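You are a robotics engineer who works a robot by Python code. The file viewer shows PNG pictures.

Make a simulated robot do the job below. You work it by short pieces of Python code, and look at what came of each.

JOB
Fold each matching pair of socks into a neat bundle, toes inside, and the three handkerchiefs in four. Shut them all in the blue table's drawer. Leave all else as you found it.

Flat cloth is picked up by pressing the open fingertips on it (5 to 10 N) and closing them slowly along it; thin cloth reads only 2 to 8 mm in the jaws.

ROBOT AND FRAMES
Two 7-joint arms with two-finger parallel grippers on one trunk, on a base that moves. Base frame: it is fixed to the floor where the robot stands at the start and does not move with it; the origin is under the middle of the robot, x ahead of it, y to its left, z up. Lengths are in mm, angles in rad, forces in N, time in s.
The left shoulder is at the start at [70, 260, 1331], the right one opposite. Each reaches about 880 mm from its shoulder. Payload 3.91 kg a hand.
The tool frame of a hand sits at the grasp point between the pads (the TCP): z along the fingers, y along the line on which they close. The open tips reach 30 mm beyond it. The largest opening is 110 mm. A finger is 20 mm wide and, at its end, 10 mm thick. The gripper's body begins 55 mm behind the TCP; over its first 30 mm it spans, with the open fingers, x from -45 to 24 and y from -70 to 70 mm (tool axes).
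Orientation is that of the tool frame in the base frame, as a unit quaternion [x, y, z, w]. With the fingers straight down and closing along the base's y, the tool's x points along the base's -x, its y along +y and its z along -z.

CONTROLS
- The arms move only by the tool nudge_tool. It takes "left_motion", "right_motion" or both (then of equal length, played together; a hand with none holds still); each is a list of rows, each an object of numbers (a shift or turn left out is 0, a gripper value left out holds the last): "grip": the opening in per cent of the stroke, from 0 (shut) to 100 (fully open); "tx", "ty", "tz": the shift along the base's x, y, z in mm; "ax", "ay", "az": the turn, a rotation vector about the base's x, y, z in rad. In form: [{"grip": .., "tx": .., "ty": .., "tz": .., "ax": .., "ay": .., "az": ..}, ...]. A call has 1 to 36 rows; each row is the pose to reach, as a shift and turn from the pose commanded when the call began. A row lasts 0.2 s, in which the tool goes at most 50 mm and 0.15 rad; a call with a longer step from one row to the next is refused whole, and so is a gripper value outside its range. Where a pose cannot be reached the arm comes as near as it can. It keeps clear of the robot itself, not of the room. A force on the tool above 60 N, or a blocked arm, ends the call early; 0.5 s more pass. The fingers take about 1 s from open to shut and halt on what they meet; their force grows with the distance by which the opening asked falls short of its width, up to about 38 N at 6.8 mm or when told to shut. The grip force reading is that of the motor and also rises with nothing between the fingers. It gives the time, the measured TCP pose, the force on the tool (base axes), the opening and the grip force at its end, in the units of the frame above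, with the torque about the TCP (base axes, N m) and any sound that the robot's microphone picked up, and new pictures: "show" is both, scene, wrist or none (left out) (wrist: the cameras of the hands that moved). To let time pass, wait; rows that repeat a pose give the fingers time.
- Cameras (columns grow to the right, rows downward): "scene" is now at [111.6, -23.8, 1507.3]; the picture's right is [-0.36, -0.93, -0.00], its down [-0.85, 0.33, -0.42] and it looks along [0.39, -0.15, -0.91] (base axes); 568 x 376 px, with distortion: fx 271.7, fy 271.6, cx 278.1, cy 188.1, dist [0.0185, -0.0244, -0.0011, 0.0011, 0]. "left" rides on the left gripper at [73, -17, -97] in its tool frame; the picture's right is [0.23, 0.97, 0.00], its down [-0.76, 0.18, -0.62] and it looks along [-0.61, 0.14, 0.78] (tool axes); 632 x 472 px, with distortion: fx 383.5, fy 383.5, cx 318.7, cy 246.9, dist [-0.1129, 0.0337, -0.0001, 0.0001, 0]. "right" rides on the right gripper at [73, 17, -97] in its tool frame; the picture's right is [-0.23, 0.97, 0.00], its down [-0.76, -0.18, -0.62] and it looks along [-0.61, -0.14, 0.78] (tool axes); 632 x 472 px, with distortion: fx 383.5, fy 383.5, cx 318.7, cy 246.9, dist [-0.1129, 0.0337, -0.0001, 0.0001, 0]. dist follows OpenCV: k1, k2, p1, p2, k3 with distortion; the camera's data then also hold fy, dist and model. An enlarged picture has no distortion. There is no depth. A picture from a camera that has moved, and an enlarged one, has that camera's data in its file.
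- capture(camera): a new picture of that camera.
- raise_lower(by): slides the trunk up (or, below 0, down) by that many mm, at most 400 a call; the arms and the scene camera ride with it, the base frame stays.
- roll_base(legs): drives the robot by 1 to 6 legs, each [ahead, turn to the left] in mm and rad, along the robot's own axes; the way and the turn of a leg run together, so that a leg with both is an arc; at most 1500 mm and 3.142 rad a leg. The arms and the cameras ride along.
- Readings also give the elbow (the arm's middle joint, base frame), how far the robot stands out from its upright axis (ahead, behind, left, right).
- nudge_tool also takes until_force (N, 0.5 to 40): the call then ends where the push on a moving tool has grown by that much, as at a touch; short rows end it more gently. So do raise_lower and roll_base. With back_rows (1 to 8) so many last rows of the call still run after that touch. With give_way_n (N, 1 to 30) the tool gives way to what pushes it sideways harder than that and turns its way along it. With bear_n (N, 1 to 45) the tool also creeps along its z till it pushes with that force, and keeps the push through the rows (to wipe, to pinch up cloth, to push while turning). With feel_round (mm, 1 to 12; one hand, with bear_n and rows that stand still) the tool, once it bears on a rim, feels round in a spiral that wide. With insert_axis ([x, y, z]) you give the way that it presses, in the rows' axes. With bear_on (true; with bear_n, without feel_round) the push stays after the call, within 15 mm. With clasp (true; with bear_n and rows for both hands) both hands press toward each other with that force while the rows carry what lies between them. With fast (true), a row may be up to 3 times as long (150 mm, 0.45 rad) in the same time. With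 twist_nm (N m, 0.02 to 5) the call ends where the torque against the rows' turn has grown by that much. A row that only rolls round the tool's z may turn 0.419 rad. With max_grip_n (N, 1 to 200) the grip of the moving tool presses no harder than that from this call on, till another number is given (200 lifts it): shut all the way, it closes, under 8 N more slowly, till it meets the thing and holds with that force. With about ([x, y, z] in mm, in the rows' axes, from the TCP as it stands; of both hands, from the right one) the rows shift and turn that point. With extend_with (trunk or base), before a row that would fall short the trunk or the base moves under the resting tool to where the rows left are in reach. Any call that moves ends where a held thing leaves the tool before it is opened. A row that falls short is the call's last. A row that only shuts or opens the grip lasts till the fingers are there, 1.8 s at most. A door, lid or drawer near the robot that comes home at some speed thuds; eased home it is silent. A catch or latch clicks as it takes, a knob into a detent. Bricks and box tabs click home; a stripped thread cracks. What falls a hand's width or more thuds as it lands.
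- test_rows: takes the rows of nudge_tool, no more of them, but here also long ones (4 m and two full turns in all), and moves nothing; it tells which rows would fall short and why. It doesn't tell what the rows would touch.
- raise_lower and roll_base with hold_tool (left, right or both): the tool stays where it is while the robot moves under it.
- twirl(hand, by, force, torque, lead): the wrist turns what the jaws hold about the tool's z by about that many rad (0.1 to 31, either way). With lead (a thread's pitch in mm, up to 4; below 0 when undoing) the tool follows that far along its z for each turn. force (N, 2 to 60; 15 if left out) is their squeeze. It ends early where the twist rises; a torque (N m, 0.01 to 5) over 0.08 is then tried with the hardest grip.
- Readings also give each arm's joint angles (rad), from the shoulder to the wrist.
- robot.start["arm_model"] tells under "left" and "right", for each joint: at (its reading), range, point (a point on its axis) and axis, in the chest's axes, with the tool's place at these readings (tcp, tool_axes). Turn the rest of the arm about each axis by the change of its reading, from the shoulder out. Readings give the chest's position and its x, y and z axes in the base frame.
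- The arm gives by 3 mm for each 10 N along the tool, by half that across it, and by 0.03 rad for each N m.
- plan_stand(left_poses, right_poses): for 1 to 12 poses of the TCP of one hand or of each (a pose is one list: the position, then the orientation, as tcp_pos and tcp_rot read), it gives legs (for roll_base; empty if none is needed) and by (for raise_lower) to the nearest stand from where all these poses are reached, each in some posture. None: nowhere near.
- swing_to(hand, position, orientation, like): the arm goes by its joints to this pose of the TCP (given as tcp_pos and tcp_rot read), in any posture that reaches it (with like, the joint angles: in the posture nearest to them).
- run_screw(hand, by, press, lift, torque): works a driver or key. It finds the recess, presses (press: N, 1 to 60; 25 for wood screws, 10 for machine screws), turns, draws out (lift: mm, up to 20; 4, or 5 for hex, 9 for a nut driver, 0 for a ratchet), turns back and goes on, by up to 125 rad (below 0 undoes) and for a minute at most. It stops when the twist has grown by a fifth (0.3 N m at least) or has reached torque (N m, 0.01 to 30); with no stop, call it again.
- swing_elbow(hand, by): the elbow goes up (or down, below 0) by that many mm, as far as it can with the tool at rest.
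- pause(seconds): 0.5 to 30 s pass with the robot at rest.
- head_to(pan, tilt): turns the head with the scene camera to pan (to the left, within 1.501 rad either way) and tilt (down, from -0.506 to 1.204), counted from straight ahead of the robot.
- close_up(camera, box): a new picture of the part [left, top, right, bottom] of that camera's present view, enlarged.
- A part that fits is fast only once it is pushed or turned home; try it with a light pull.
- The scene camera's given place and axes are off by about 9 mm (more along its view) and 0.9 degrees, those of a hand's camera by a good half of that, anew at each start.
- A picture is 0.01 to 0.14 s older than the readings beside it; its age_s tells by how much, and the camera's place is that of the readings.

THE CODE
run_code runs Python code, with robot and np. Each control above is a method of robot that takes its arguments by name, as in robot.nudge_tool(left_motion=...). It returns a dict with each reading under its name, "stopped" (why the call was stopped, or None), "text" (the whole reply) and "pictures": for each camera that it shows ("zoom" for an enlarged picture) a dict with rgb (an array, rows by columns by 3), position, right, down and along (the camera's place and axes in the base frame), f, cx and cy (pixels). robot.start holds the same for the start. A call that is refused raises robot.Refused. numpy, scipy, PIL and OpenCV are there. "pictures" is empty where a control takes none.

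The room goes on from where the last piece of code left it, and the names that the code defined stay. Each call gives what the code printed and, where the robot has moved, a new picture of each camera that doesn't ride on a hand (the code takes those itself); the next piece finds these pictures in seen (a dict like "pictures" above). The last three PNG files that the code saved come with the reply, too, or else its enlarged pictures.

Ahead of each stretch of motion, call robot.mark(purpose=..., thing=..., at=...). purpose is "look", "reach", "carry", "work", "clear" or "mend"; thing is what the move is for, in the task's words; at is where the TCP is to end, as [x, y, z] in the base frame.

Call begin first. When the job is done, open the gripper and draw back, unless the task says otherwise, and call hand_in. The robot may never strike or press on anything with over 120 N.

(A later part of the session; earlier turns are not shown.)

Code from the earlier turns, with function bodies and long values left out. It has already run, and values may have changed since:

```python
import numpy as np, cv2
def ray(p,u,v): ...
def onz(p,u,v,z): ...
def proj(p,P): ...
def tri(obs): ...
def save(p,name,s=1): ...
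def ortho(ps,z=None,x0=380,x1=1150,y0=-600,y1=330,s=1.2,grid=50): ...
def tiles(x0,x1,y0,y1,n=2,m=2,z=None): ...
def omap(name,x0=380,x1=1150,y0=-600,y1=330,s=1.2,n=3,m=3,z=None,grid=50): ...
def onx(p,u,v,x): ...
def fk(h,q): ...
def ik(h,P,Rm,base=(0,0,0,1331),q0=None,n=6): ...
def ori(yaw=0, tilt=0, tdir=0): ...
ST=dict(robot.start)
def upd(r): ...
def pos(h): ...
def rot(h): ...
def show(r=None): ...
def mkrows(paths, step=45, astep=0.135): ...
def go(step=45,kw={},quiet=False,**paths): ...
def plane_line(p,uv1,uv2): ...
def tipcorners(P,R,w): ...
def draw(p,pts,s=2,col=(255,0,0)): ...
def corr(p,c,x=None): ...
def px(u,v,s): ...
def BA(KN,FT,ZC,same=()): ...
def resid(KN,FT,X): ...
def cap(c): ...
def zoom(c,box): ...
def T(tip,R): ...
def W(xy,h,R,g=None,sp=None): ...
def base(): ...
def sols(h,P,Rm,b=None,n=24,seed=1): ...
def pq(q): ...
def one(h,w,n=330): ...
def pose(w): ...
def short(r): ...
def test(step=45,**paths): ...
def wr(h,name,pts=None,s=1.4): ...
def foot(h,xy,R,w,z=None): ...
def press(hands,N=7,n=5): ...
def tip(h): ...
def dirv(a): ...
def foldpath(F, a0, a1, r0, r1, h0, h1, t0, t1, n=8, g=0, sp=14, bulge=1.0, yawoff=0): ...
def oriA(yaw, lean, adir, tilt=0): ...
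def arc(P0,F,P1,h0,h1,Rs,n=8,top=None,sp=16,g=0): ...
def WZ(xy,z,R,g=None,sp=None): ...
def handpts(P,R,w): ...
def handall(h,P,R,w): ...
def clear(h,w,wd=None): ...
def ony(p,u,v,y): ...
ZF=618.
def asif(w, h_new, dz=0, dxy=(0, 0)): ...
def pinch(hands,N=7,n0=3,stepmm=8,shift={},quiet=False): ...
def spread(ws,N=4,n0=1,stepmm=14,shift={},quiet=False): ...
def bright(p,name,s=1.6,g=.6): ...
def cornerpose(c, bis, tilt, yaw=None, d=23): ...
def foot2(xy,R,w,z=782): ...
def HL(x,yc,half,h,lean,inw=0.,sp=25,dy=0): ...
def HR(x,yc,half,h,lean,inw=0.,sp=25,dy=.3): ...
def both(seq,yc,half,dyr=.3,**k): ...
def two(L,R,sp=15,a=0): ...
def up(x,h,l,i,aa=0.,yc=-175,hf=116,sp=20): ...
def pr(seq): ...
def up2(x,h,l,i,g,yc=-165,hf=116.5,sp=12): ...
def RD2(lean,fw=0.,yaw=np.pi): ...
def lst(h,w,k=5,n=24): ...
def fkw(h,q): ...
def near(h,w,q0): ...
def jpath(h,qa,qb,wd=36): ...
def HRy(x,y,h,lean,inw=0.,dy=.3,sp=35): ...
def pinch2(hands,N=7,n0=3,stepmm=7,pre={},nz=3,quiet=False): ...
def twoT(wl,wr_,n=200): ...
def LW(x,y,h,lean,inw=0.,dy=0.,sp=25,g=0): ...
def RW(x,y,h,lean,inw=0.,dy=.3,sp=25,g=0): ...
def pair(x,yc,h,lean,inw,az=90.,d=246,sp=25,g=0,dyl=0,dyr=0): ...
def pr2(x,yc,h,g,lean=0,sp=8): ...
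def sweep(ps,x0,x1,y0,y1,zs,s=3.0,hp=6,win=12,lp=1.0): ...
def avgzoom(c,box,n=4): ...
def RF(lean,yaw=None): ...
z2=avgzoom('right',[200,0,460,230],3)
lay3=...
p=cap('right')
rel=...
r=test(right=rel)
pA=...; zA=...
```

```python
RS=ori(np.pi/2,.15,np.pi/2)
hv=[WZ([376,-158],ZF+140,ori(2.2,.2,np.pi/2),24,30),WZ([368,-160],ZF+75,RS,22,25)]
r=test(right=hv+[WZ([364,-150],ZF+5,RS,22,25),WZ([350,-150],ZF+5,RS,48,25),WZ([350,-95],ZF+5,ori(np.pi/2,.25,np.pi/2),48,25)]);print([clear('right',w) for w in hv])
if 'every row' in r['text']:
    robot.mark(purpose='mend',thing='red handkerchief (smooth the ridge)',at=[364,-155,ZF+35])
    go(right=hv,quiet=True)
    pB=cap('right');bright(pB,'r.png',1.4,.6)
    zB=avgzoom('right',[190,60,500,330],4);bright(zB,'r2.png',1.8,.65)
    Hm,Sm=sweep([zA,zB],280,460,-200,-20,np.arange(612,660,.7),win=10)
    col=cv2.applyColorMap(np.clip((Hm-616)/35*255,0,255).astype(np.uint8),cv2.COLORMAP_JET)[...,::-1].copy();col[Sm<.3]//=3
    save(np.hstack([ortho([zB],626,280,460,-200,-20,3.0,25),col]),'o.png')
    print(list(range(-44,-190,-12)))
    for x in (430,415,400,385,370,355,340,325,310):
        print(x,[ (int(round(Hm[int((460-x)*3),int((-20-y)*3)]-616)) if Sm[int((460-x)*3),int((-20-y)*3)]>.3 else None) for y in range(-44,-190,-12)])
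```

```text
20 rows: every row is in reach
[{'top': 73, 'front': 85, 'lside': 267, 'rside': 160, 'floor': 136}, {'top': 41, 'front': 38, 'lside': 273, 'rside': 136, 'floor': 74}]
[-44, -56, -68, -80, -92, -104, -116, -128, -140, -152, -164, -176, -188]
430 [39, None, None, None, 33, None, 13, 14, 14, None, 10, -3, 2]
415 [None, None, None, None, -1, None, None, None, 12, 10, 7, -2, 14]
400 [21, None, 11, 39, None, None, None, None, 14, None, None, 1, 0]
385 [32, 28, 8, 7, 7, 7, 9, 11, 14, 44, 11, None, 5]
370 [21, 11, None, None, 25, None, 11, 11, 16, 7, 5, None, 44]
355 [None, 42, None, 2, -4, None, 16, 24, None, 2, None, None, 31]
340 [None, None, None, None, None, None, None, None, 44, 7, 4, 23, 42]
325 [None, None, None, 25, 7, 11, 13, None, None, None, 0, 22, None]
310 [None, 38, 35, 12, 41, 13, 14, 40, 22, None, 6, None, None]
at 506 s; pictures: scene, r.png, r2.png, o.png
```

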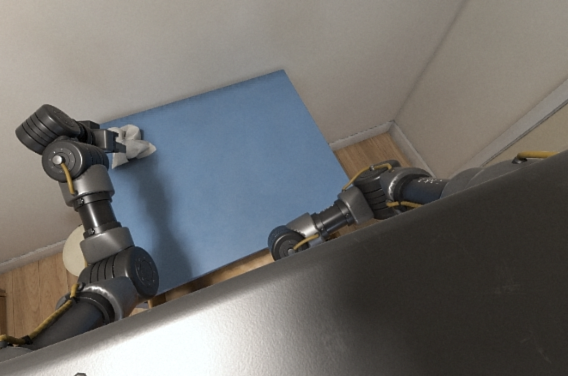

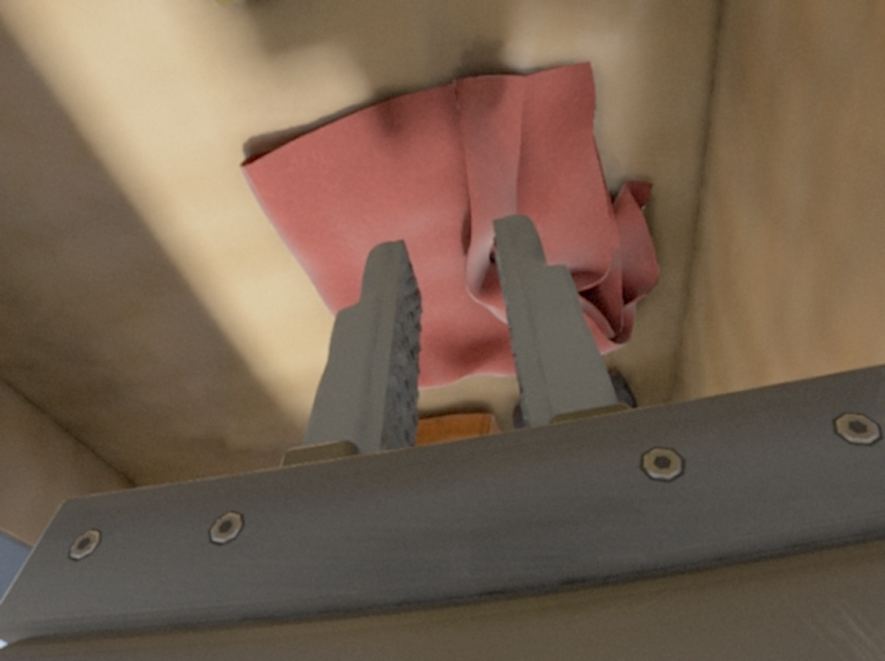

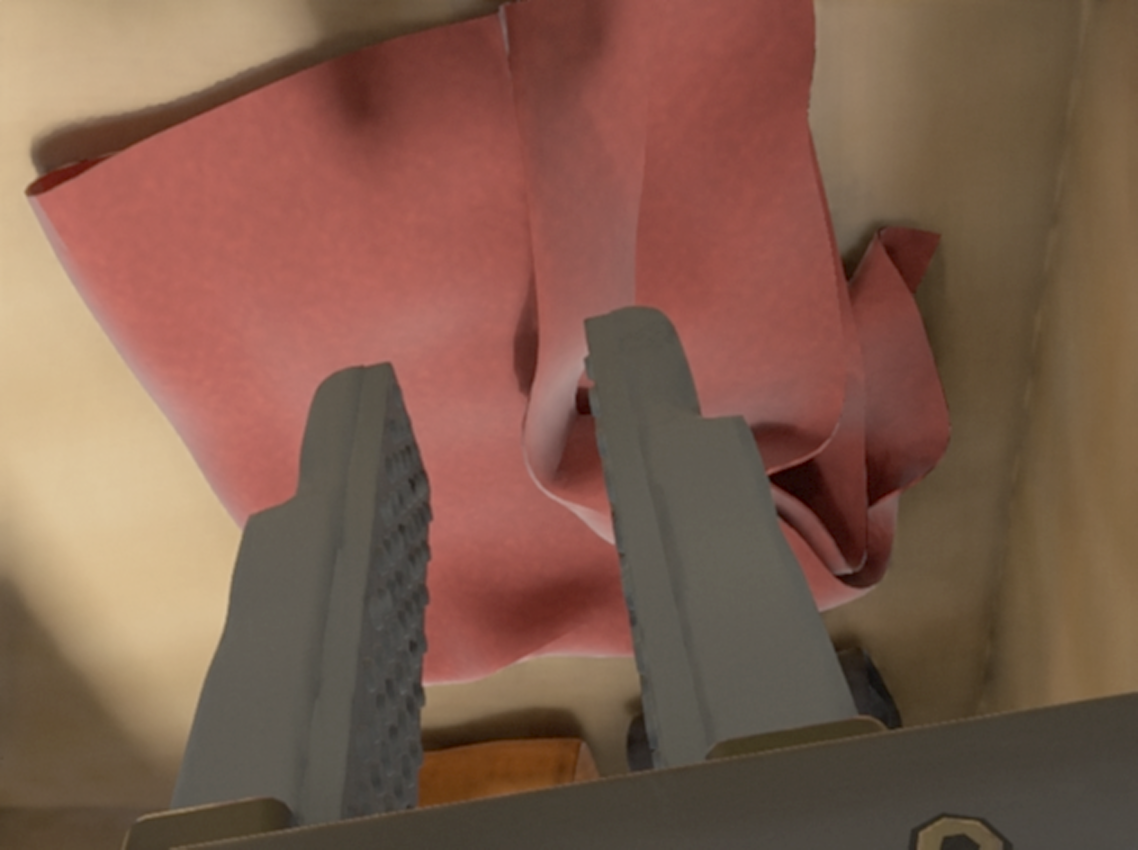

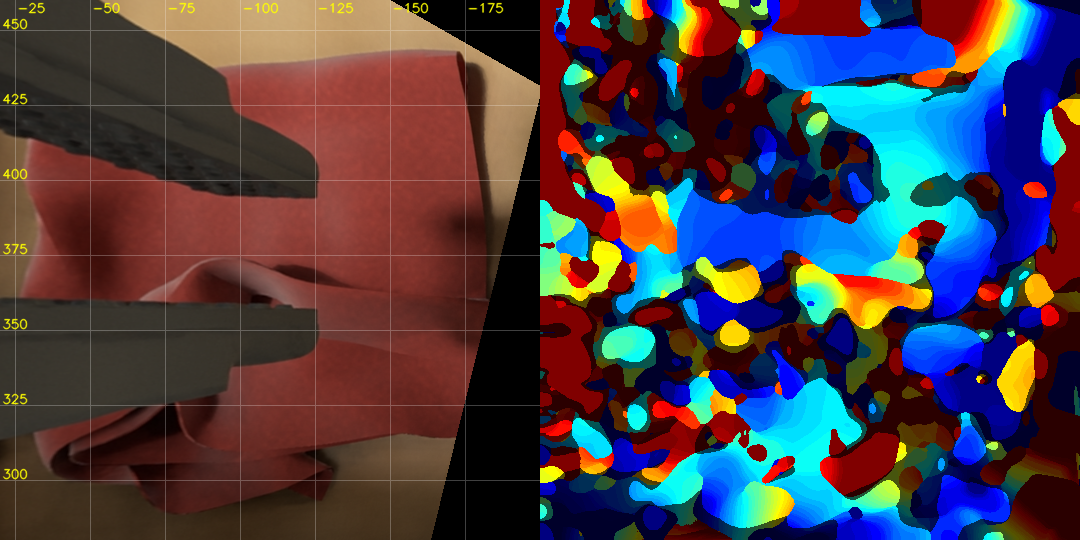

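```python
Tc=tri([(pA,*px(594,2,1.4)),(pB,*px(241,164,1.4))]);print(Tc)
RT=RD2(0,.5);gT=np.array([441.,-152])
app=[WZ([385,-158],ZF+135,ori(2.3,.3,.3),36,25),WZ([415,-152],ZF+95,RT,40,25),WZ(gT-[12,0],ZF+35,RT,40,20),WZ(gT,ZF+11,RT,40,10)]
out=[WZ([415,-145],ZF+70,RT,0,20),WZ([425,-125],800,RD2(-.2,.5),0,30),W([540,-70],165,RD2(-.45,.6),0,35),W([690,-10],245,RD2(-.6,.7),0,35)]
drg=[W([700,-40],215,RD2(-.6,.6),0,25),W([705,-160],110,RD2(-.5,.35),0,30),W([705,-275],22,RD2(-.45,.1),0,25)]
r=test(right=app+out);r=test(right=app+out+drg)
for w in app+out: print(clear('right',w))
```

```text
(array([ 443.21, -172.93,  624.44]), [0.4, 0.4])
40 rows: right hand would fall short: row 6, 7, 8, 9, 10, 11, 12, 13, 14, 15, 34, 35, 36 (row 6: the arm would meet the robot's body; short by 3.0 mm and 0.105 rad; another posture of the arm reaches the last pose; )
54 rows: right hand would fall short: row 5, 6, 7, 8, 9, 10, 11, 12, 13, 26, 27, 28, 29, 30, 31, 32, 33, 34, 35, 36 (row 5: the arm would meet the robot's body; short by 5.0 mm and 0.157 rad; another posture of the arm reaches the last pose; )
{'top': 68, 'front': 62, 'lside': 251, 'rside': 178, 'floor': 126}
{'top': 63, 'front': 66, 'lside': 225, 'rside': 176, 'floor': 90}
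{'top': 23, 'front': 45, 'lside': 223, 'rside': 174, 'floor': 30}
{'top': 8, 'front': 44, 'lside': 223, 'rside': 174, 'floor': 6}
{'top': 57, 'front': 52, 'lside': 216, 'rside': 181, 'floor': 65}
{'top': 50, 'front': 123, 'lside': 247, 'rside': 210, 'floor': 175}
{'top': 153, 'front': 292, 'lside': 284, 'rside': 312, 'floor': 315}
{'top': 231, 'front': 451, 'lside': 314, 'rside': 394, 'floor': 393}
at 506 s; pictures: scene
```

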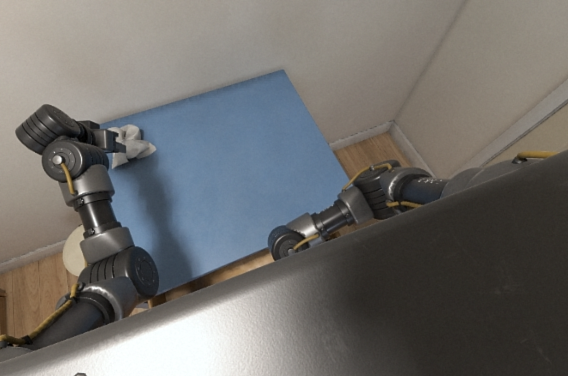

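```python
print(ST['right_joint angles'])
for tl,yw,gx in [(.12,0.05,436),(.15,0.15,437),(.2,0.05,438)]:
    RT=ori(yw,tl,yw);gT=np.array([gx,-153.])
    app=[WZ([395,-158],ZF+90,ori(.8,.1,.4),36,25),WZ(gT-[14,0],ZF+55,RT,40,25),WZ(gT-[5,0],ZF+28,RT,40,20),WZ(gT,ZF+7,RT,40,10)]
    out=[WZ([420,-150],ZF+70,oriA(yw+.1,.1,1.57,tl),0,20),WZ([430,-135],800,oriA(.5,.25,1.57,.1),0,30),W([550,-80],150,oriA(.6,.45,1.57,.3),0,35),W([690,-15],235,oriA(.6,.55,1.57,.55),0,35)]
    drg=[W([700,-45],208,oriA(.55,.55,1.57,.5),0,25),W([705,-160],110,oriA(.5,.5,1.57,.3),0,30),W([705,-275],22,oriA(.5,.45,1.57,.1),0,25)]
    print(tl,yw,gx);r=test(right=app+out);r=test(right=app+out+drg)
    print([(clear('right',w)['top'],clear('right',w)['front']) for w in app+out])
```

```text
[0.545, 0.206, -1.799, 1.752, -0.998, -1.035, 1.206]
0.12 0.05 436
35 rows: every row is in reach
48 rows: every row is in reach
[(22, 60), (19, 50), (12, 56), (9, 57), (14, 55), (41, 150), (138, 279), (221, 399)]
0.15 0.15 437
34 rows: every row is in reach
47 rows: every row is in reach
[(22, 60), (14, 45), (7, 52), (5, 51), (11, 49), (41, 150), (138, 279), (221, 399)]
0.2 0.05 438
35 rows: every row is in reach
48 rows: every row is in reach
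[(22, 60), (24, 43), (18, 48), (16, 48), (22, 44), (41, 150), (138, 279), (221, 399)]
at 506 s; pictures: scene
```

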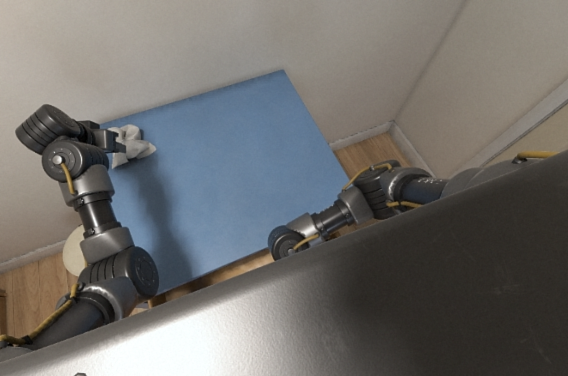

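```python
tl,yw=.2,.05;RT=ori(yw,tl,yw);gT=np.array([437.,-153])
app=[WZ([388,-158],ZF+92,ori(.8,.12,.4),36,25),WZ(gT-[22,0],ZF+55,RT,40,25)]
robot.mark(purpose='mend',thing='red handkerchief (take it out to refold)',at=[float(a) for a in WZ(gT,ZF+5,RT)[0]])
go(right=app,quiet=True)
p=cap('right');im=draw(p,foot2(gT-[2,0],RT,40,ZF+6),1.4);save((255*(im/255.)**.6).astype(np.uint8),'r.png')
z1=zoom('scene',[200,200,320,290]);bright(z1,'z.png',1.5,.6)
```

```text
at 509 s; pictures: scene, r.png, z.png
```

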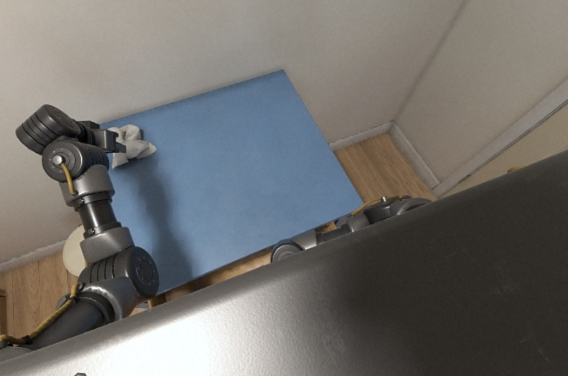

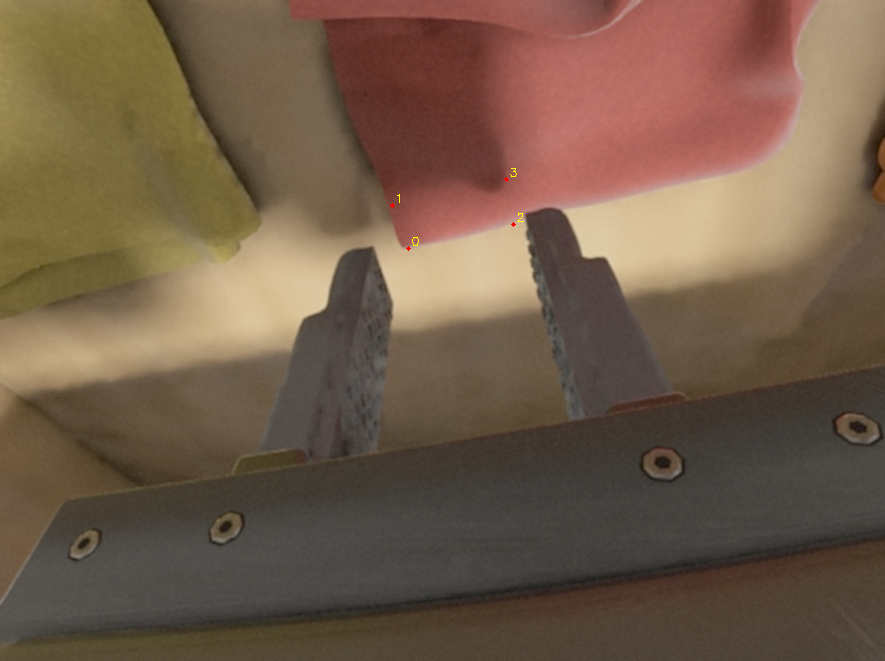

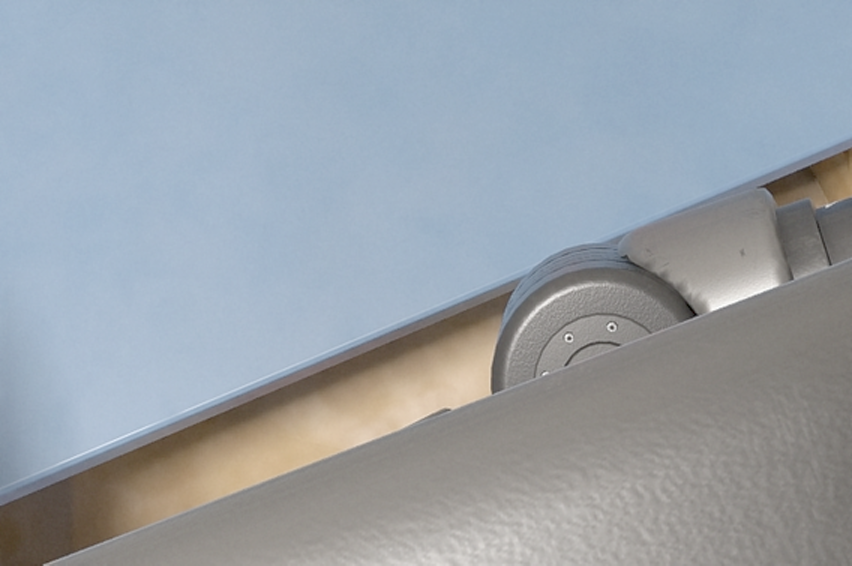

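```python
gT=np.array([436.,-149])
r=go(right=[WZ(gT-[5,0],ZF+28,RT,38,14),WZ(gT,ZF+7,RT,38,10)],kw=dict(until_force=8),quiet=True)
print(tip('right'),r['right_ft_force'])
if not r['stopped']:
    pinch(['right'],N=8,n0=3)
    p=cap('right');bright(p,'r.png',1.4,.6)
```

```text
[ 436.59 -149.89  625.02] [0.4, -0.2, 0.1]
left [838.   89.1 929.6] z [0.39, -0.14, -0.91] y [0.34, 0.94, 0.0] F [-0.6 -0.3  0.5] w 36.4 gf 0.2 q [0.45, -0.1, 0.09, 1.56, 0.32, -1.61, -0.68]
right [ 432.2 -148.3  648. ] z [0.2, 0.01, -0.98] y [-0.05, 1.0, -0.0] F [-0.5  0.   8.7] w 2.6 gf 8.2 q [0.43, 0.12, -1.75, 1.37, -0.48, -1.15, 2.1]
base [202.8, -124.4, -0.052] chest [201.1, -127.8, 1330.9] t 520.0
right tip [ 438.34 -148.03  618.64] w 2.6
at 520 s; pictures: scene, r.png
```

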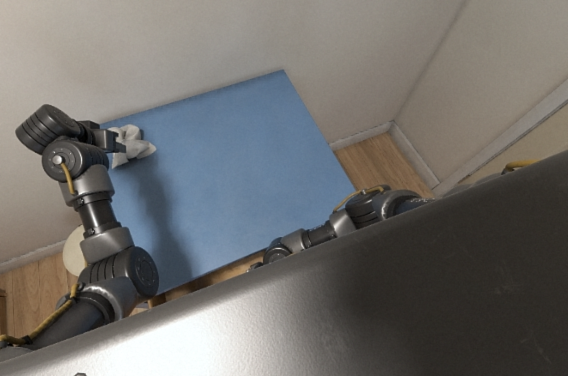

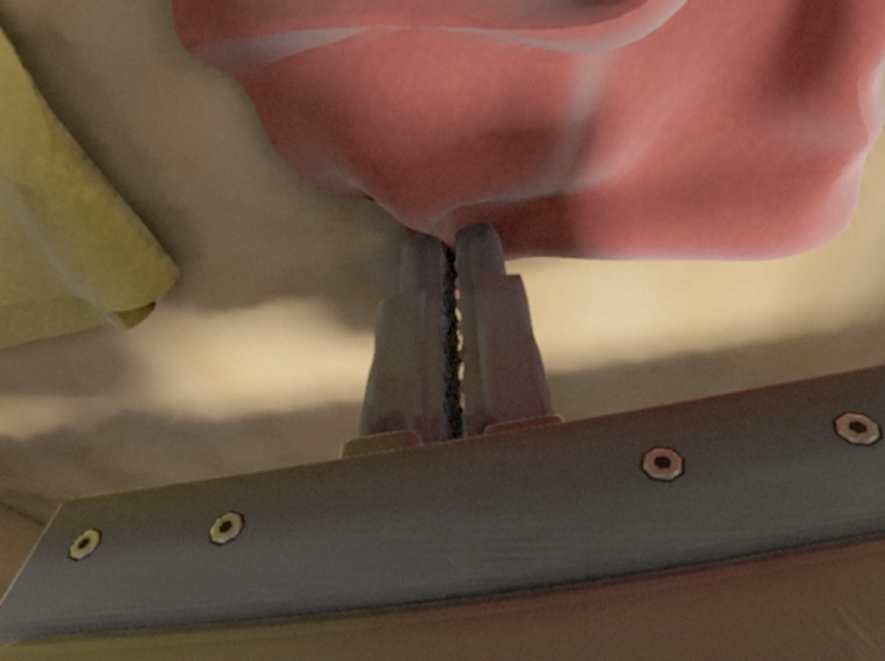

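```python
out=[WZ([415,-148],ZF+70,oriA(yw+.1,.1,1.57,tl),0,20),WZ([415,-135],810,oriA(.5,.25,1.57,.1),0,30),W([540,-85],165,oriA(.6,.45,1.57,.3),0,32),W([690,-20],255,oriA(.6,.55,1.57,.6),0,32)]
r=test(right=out)
if 'every row' in r['text']:
    go(right=out)
    z1=zoom('scene',[120,120,290,280]);bright(z1,'z.png',1.7,.8);wr('right','r.png')
```

```text
21 rows: every row is in reach
left [838.4  89.1 929.3] z [0.39, -0.14, -0.91] y [0.34, 0.94, 0.0] F [-0.5 -0.5  0.4] w 36.4 gf 0.0 q [0.45, -0.1, 0.09, 1.56, 0.32, -1.61, -0.68]
right [ 676.5  -42.7 1045.9] z [0.47, 0.7, -0.55] y [-0.56, 0.71, 0.43] F [ 0.7 -0.1  0. ] w 2.4 gf 7.5 q [0.97, 0.26, -1.33, 1.96, -0.63, -0.81, 1.95]
base [202.8, -124.4, -0.052] chest [201.7, -127.9, 1330.5] t 524.8
at 527 s; pictures: scene, z.png, r.png
```

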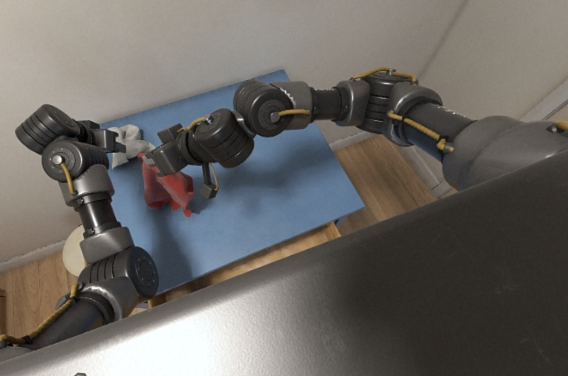

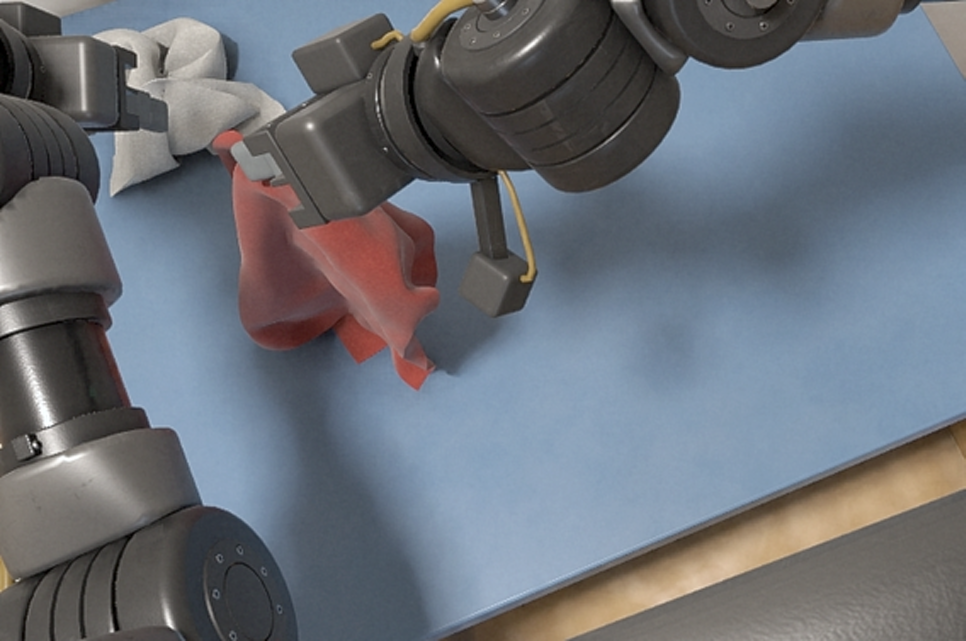

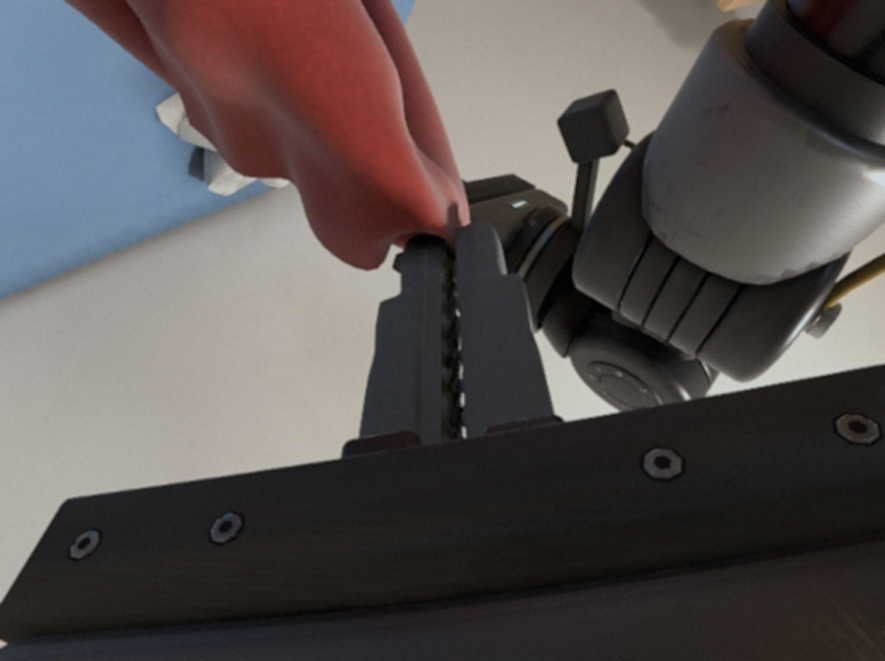

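```python
drg=[W([700,-55],222,oriA(.55,.55,1.57,.5),0,25),W([712,-175],115,oriA(.5,.5,1.57,.3),0,30),W([715,-290],20,oriA(.5,.45,1.57,.1),0,25)]
r=test(right=drg)
if 'every row' in r['text']:
    go(right=drg,quiet=True)
    z1=zoom('scene',[150,130,310,250]);bright(z1,'z.png',1.7,.8)
    save(ortho([z1],783,520,820,-360,60,2.4,25),'o.png')
```

```text
14 rows: every row is in reach
at 530 s; pictures: scene, z.png, o.png
```

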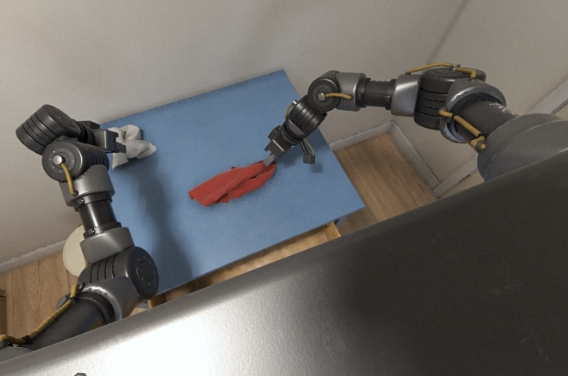

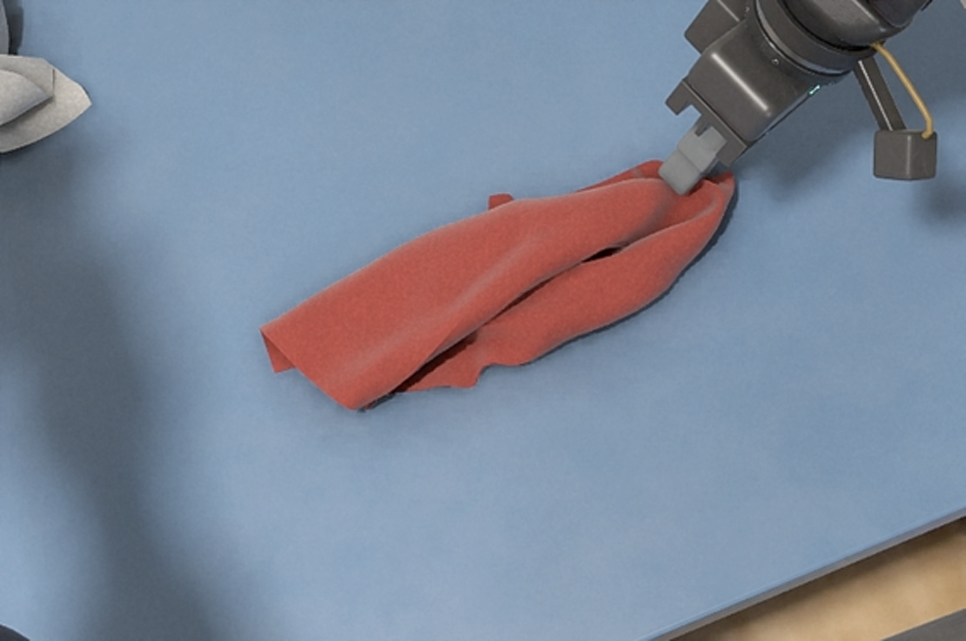

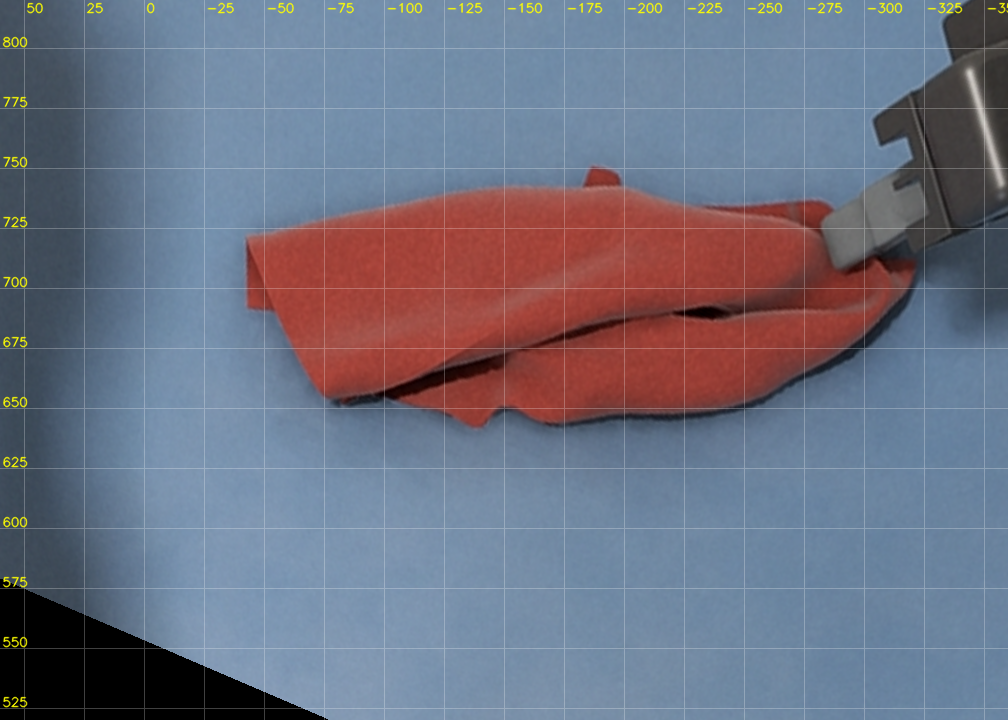

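```python
z2=avgzoom('scene',[182,175,228,212],3);bright(z2,'z.png',2.0,.65)
z3=avgzoom('scene',[215,150,285,205],3);bright(z3,'z2.png',1.8,.65)
```

```text
at 530 s; pictures: z.png, z2.png
```

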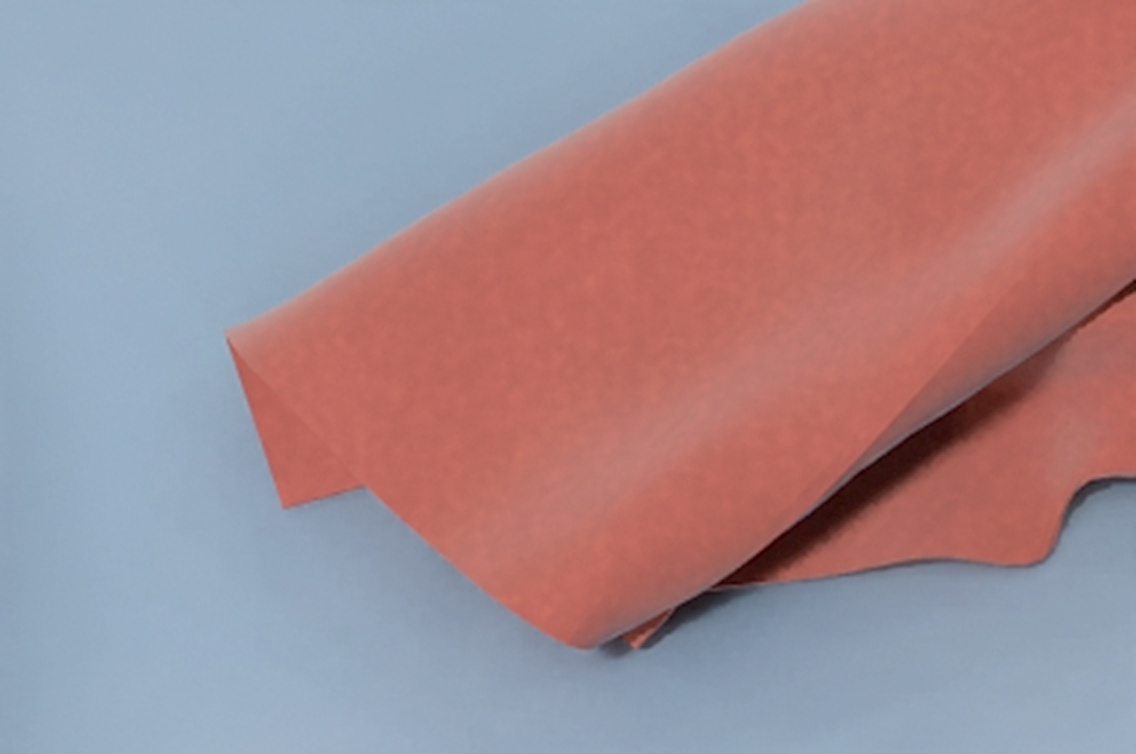

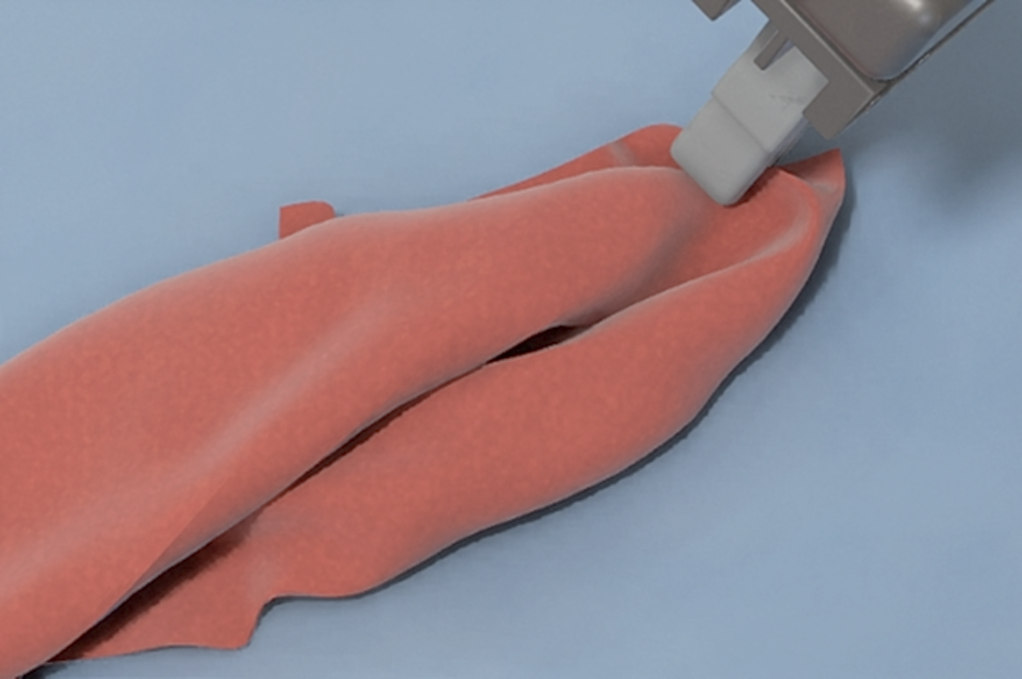

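```python
hv=[W([775,40],95,ori(-1.0,.3,-.8),34,35),W([708,-30],48,ori(-np.pi/2,.1,-np.pi/2),34,25)]
r=test(left=hv)
if 'every row' in r['text']:
    robot.mark(purpose='reach',thing='red handkerchief (other end of the fold)',at=[708,-55,812])
    go(left=hv,quiet=True)
    pl=wr('left','l.png')
    z2=avgzoom('left',[170,90,470,330],3);bright(z2,'l2.png',1.9,.65)
```

```text
10 rows: every row is in reach
at 533 s; pictures: scene, l.png, l2.png
```

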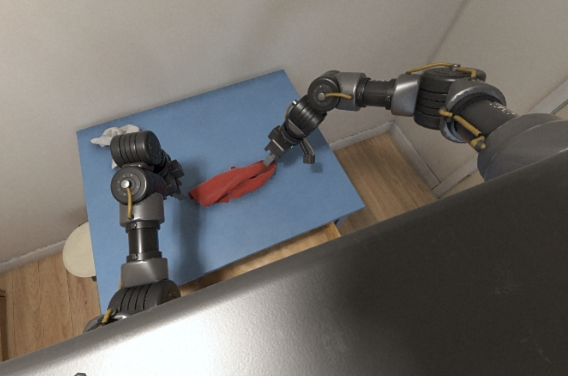

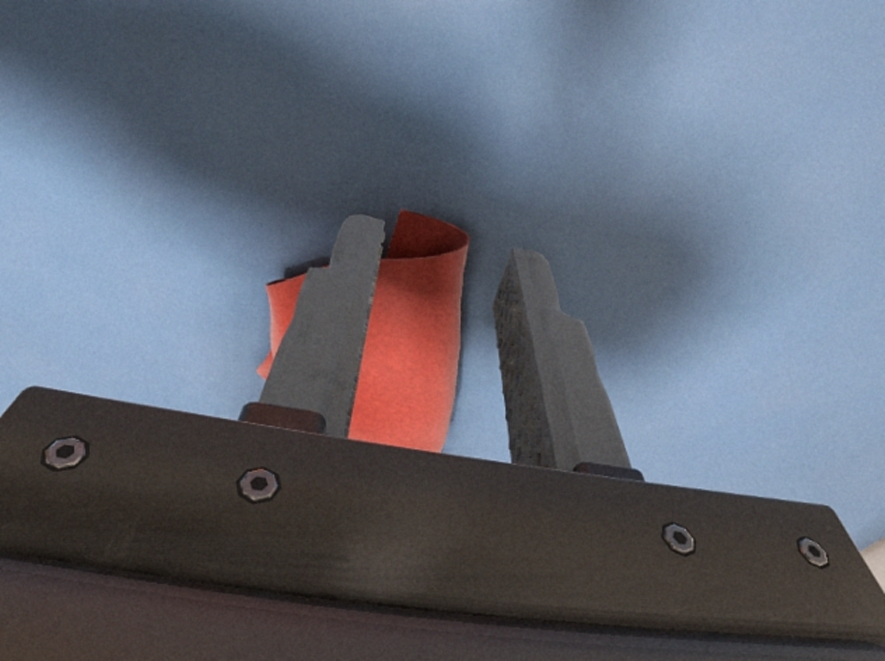

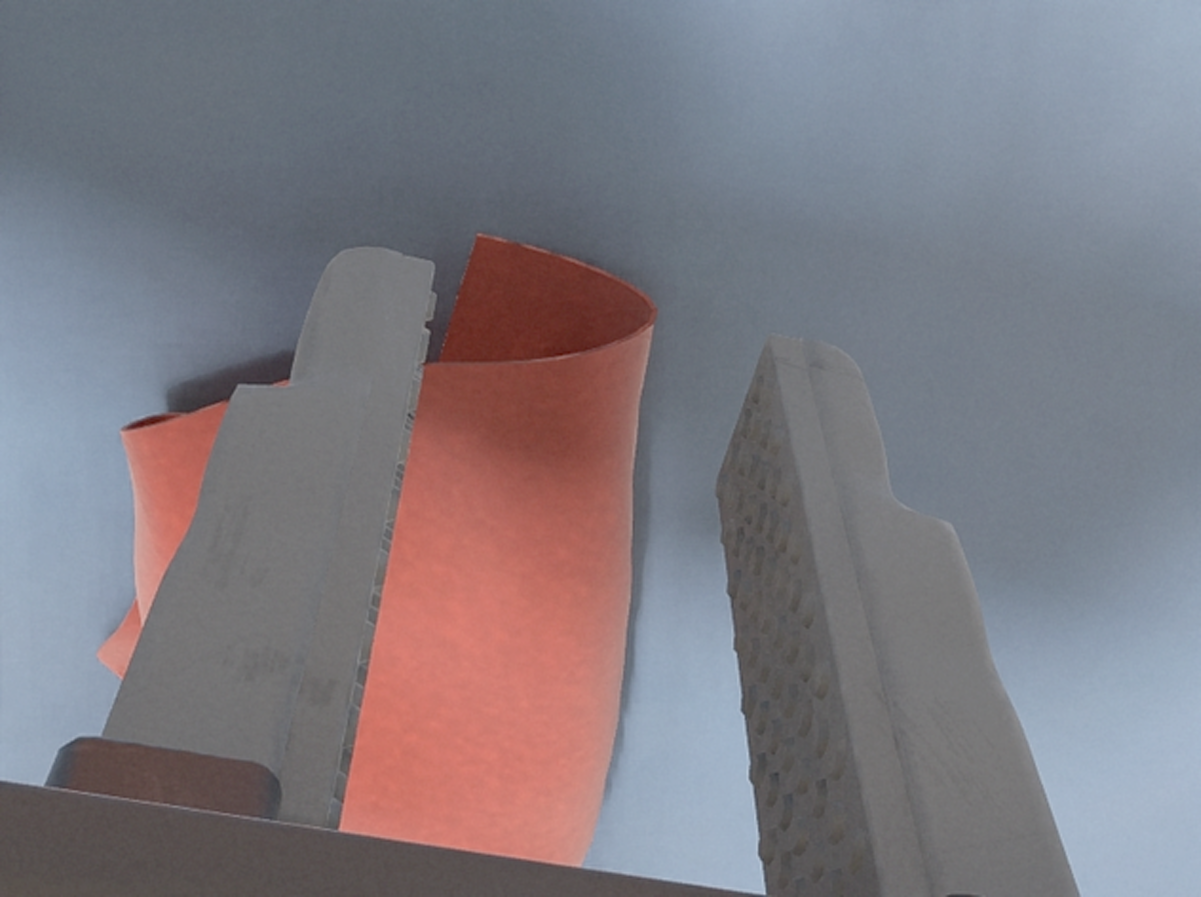

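```python
cE=onz(pl,*px(401,210,1.4),782);cF=onz(pl,*px(469,238,1.4),786);print(cE,cF)
g1=np.array([cF[0]-10,cF[1]-11]);R1=ori(-np.pi/2+.15,0,0)
go(left=[W(g1,26,R1,28,14),W(g1,9,R1,28,9)],quiet=True)
pinch(['left'],N=6,n0=2)
wr('left','l.png')
print(np.linalg.norm(tip('left')-tip('right')))
```

```text
[694.72 -39.98 782.  ] [719.51 -43.01 786.  ]
left [709.7 -54.9 811.7] z [0.0, -0.01, -1.0] y [0.99, 0.15, -0.0] F [-1.2 -0.1  5.3] w 2.4 gf 7.8 q [0.31, -0.12, -0.34, 1.4, 0.02, -1.73, -1.04]
right [ 711.3 -304.3  823.4] z [0.09, 0.48, -0.87] y [-0.48, 0.79, 0.38] F [ 0.9 -0.2  0.2] w 2.4 gf 7.3 q [0.94, 0.56, -1.44, 1.39, -0.86, -0.11, 1.64]
base [202.8, -124.4, -0.052] chest [201.0, -128.0, 1330.9] t 541.4
left tip [709.71 -55.07 781.7 ] w 2.4
235.4172325294203
at 541 s; pictures: scene, l.png
```

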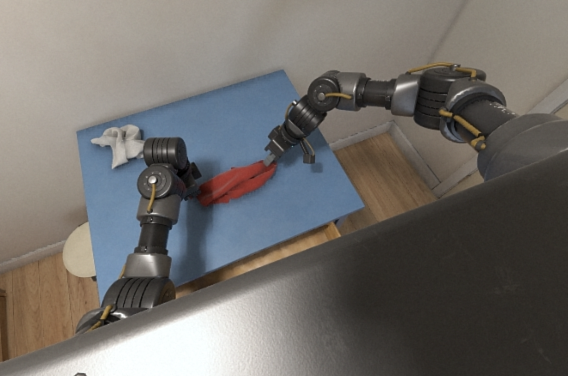

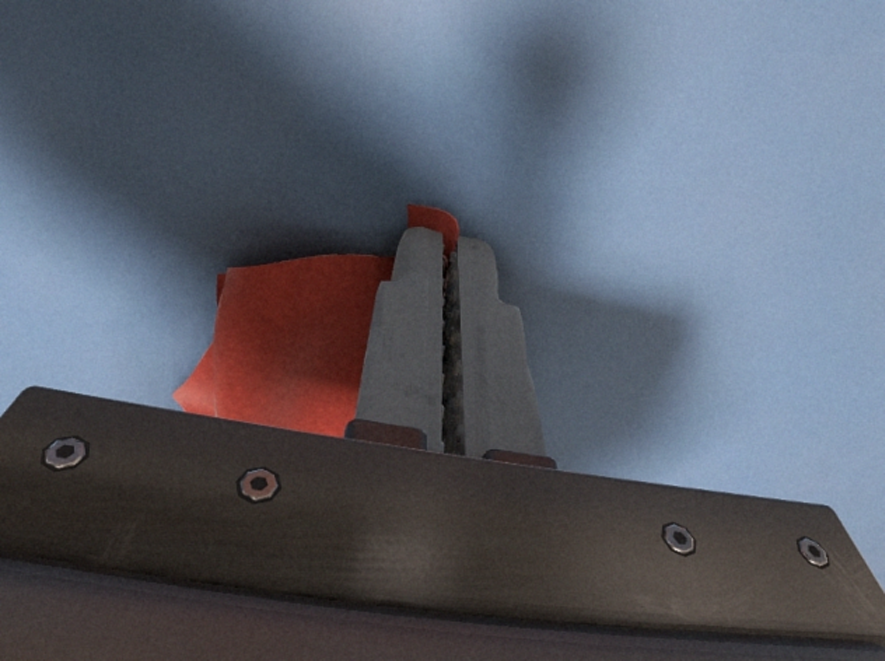

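```python
Lp=[LW(712,-50,70,.15,.08,.1),LW(722,-35,170,.5,.15,0),LW(735,-28,252,.8,.18,0)]
Rp=[W([716,-285],78,oriA(.75,.45,1.35,.1),0,25),RW(724,-271,172,.5,.45,-.45),RW(735,-265,252,.8,.35,-.2)]
r=test(left=Lp,right=Rp)
if 'every row' in r['text']:
    robot.mark(purpose='mend',thing='red handkerchief (hang it out to flatten)',at=[float(a) for a in Lp[-1][0]])
    go(left=Lp,right=Rp)
    z1=zoom('scene',[110,90,300,240]);bright(z1,'z.png',1.8,.8)
    pl=wr('left','l.png');prr=wr('right','r.png')
```

```text
13 rows: every row is in reach
left [ 712.9  -21.6 1047.4] z [0.71, -0.18, -0.68] y [0.7, 0.0, 0.72] F [-0.7 -0.6  0.4] w 2.4 gf 7.2 q [0.21, 0.09, -0.39, 2.27, -0.13, -1.63, -1.03]
right [ 713.6 -274.9 1047.2] z [0.72, 0.33, -0.61] y [-0.69, 0.2, -0.7] F [ 0.7 -0.3 -0.2] w 2.4 gf 7.5 q [1.19, 0.71, -1.54, 2.23, -0.69, -1.01, 0.9]
base [202.8, -124.4, -0.052] chest [201.5, -128.2, 1330.9] t 544.5
at 546 s; pictures: scene, z.png, l.png, r.png
```

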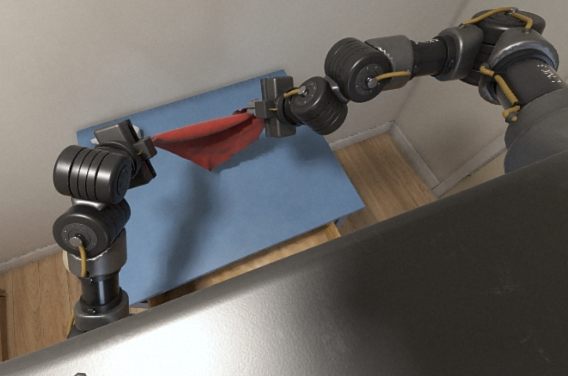

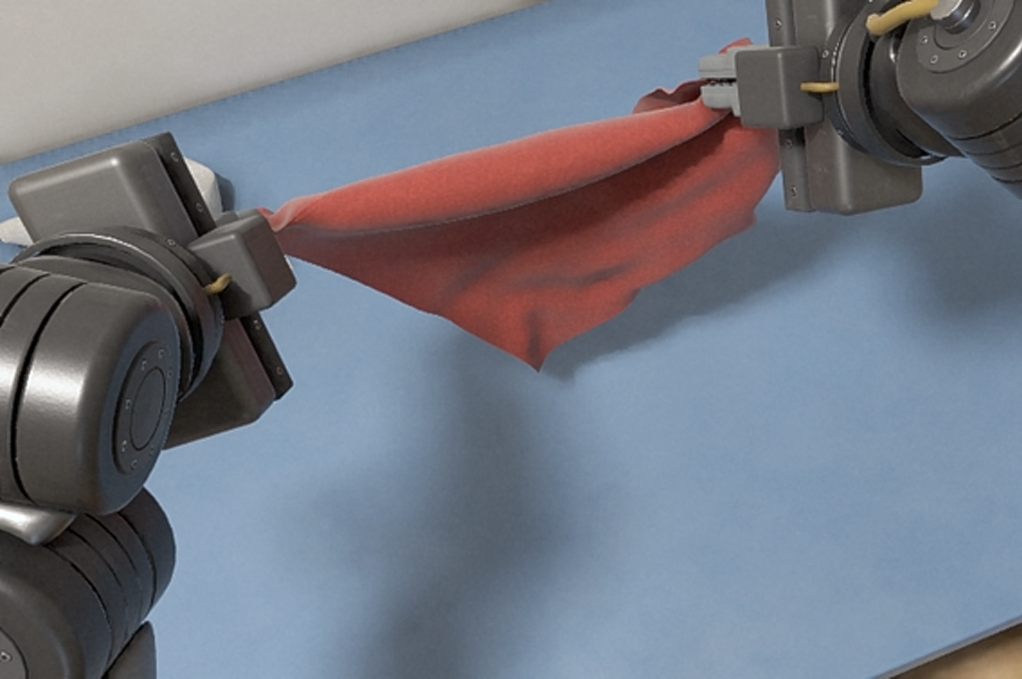

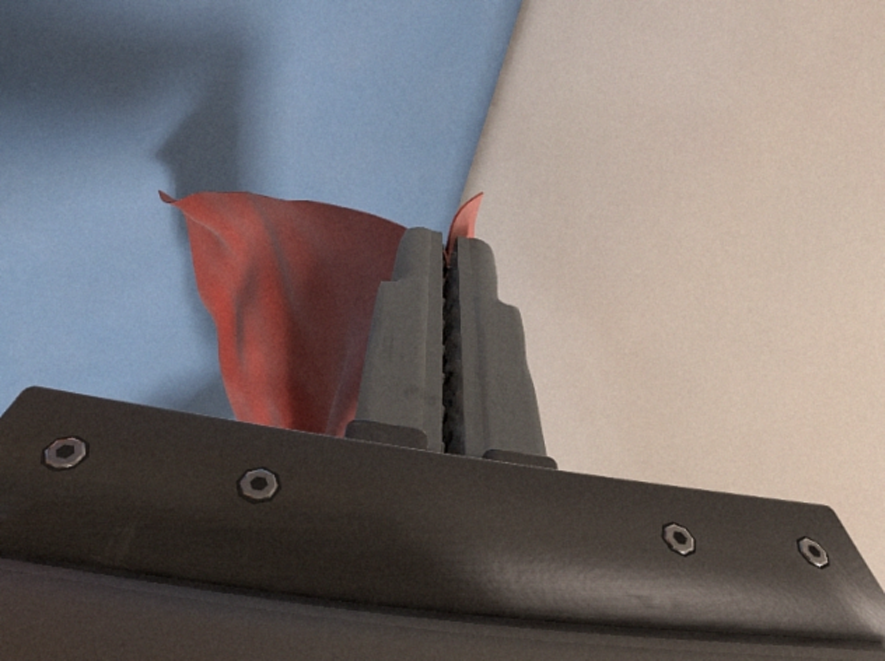

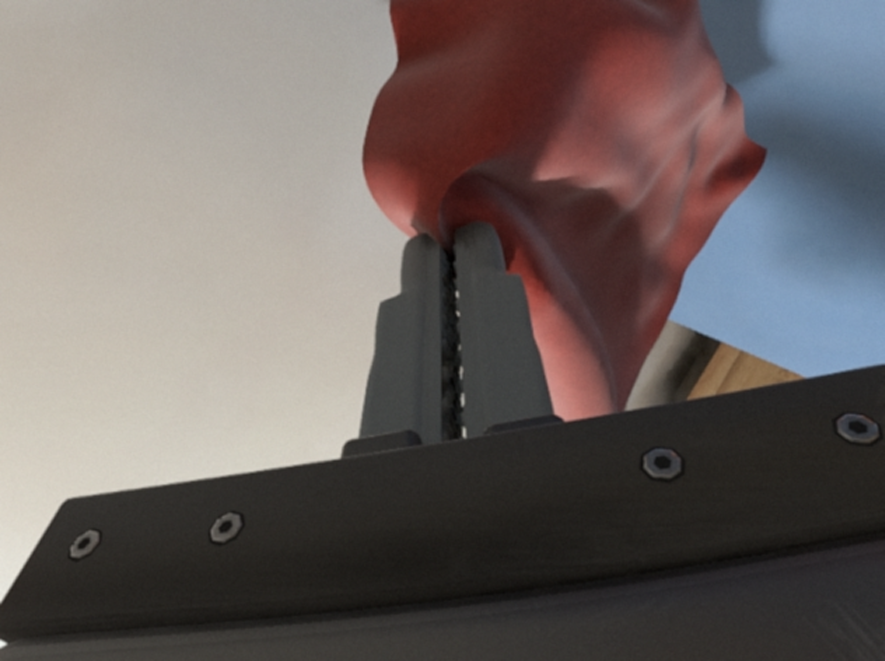

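```python
print('D1',tri([(pl,*px(160,191,1.4)),(z1,*px(538,372,1.8))]))
Lb=[LW(690,-28,238,.75,.18,0),LW(645,-40,212,.7,.15,-.1),LW(670,-42,185,.6,.12,-.15,18),LW(735,-45,125,.45,.1,-.25,22),LW(800,-48,58,.3,.05,-.35,22),LW(838,-50,18,.25,0,-.4,16)]
Rb=[RW(678,-264,238,.75,.35,-.2),RW(600,-271,212,.7,.35,-.3),RW(615,-271,185,.55,.35,-.35,18),RW(660,-268,128,.3,.3,-.45,22),RW(708,-266,66,0,.3,-.55,22),RW(742,-265,26,-.2,.3,-.6,16)]
for a,b in zip(Lb,Rb): print(round(float(np.linalg.norm(a[0]+30*a[1][:,2]-b[0]-30*b[1][:,2]))),end=' ')
r=test(left=Lb,right=Rb)
```

```text
D1 (array([ 728.58, -125.32,  829.92]), [1.1, 1.1])
236 235 236 235 237 236 24 rows: every row is in reach
at 546 s; pictures: scene
```

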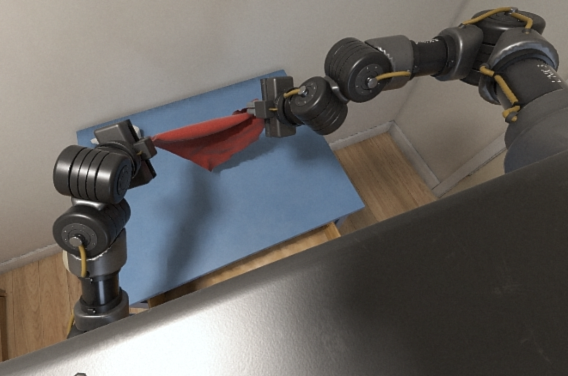

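```python
go(left=Lb,right=Rb,quiet=True)
z1=zoom('scene',[130,110,320,260]);bright(z1,'z.png',1.8,.8)
save(ortho([z1],783,520,900,-380,100,2.1,25),'o.png')
prr=wr('right','r.png')
```

```text
at 552 s; pictures: scene, z.png, o.png, r.png
```

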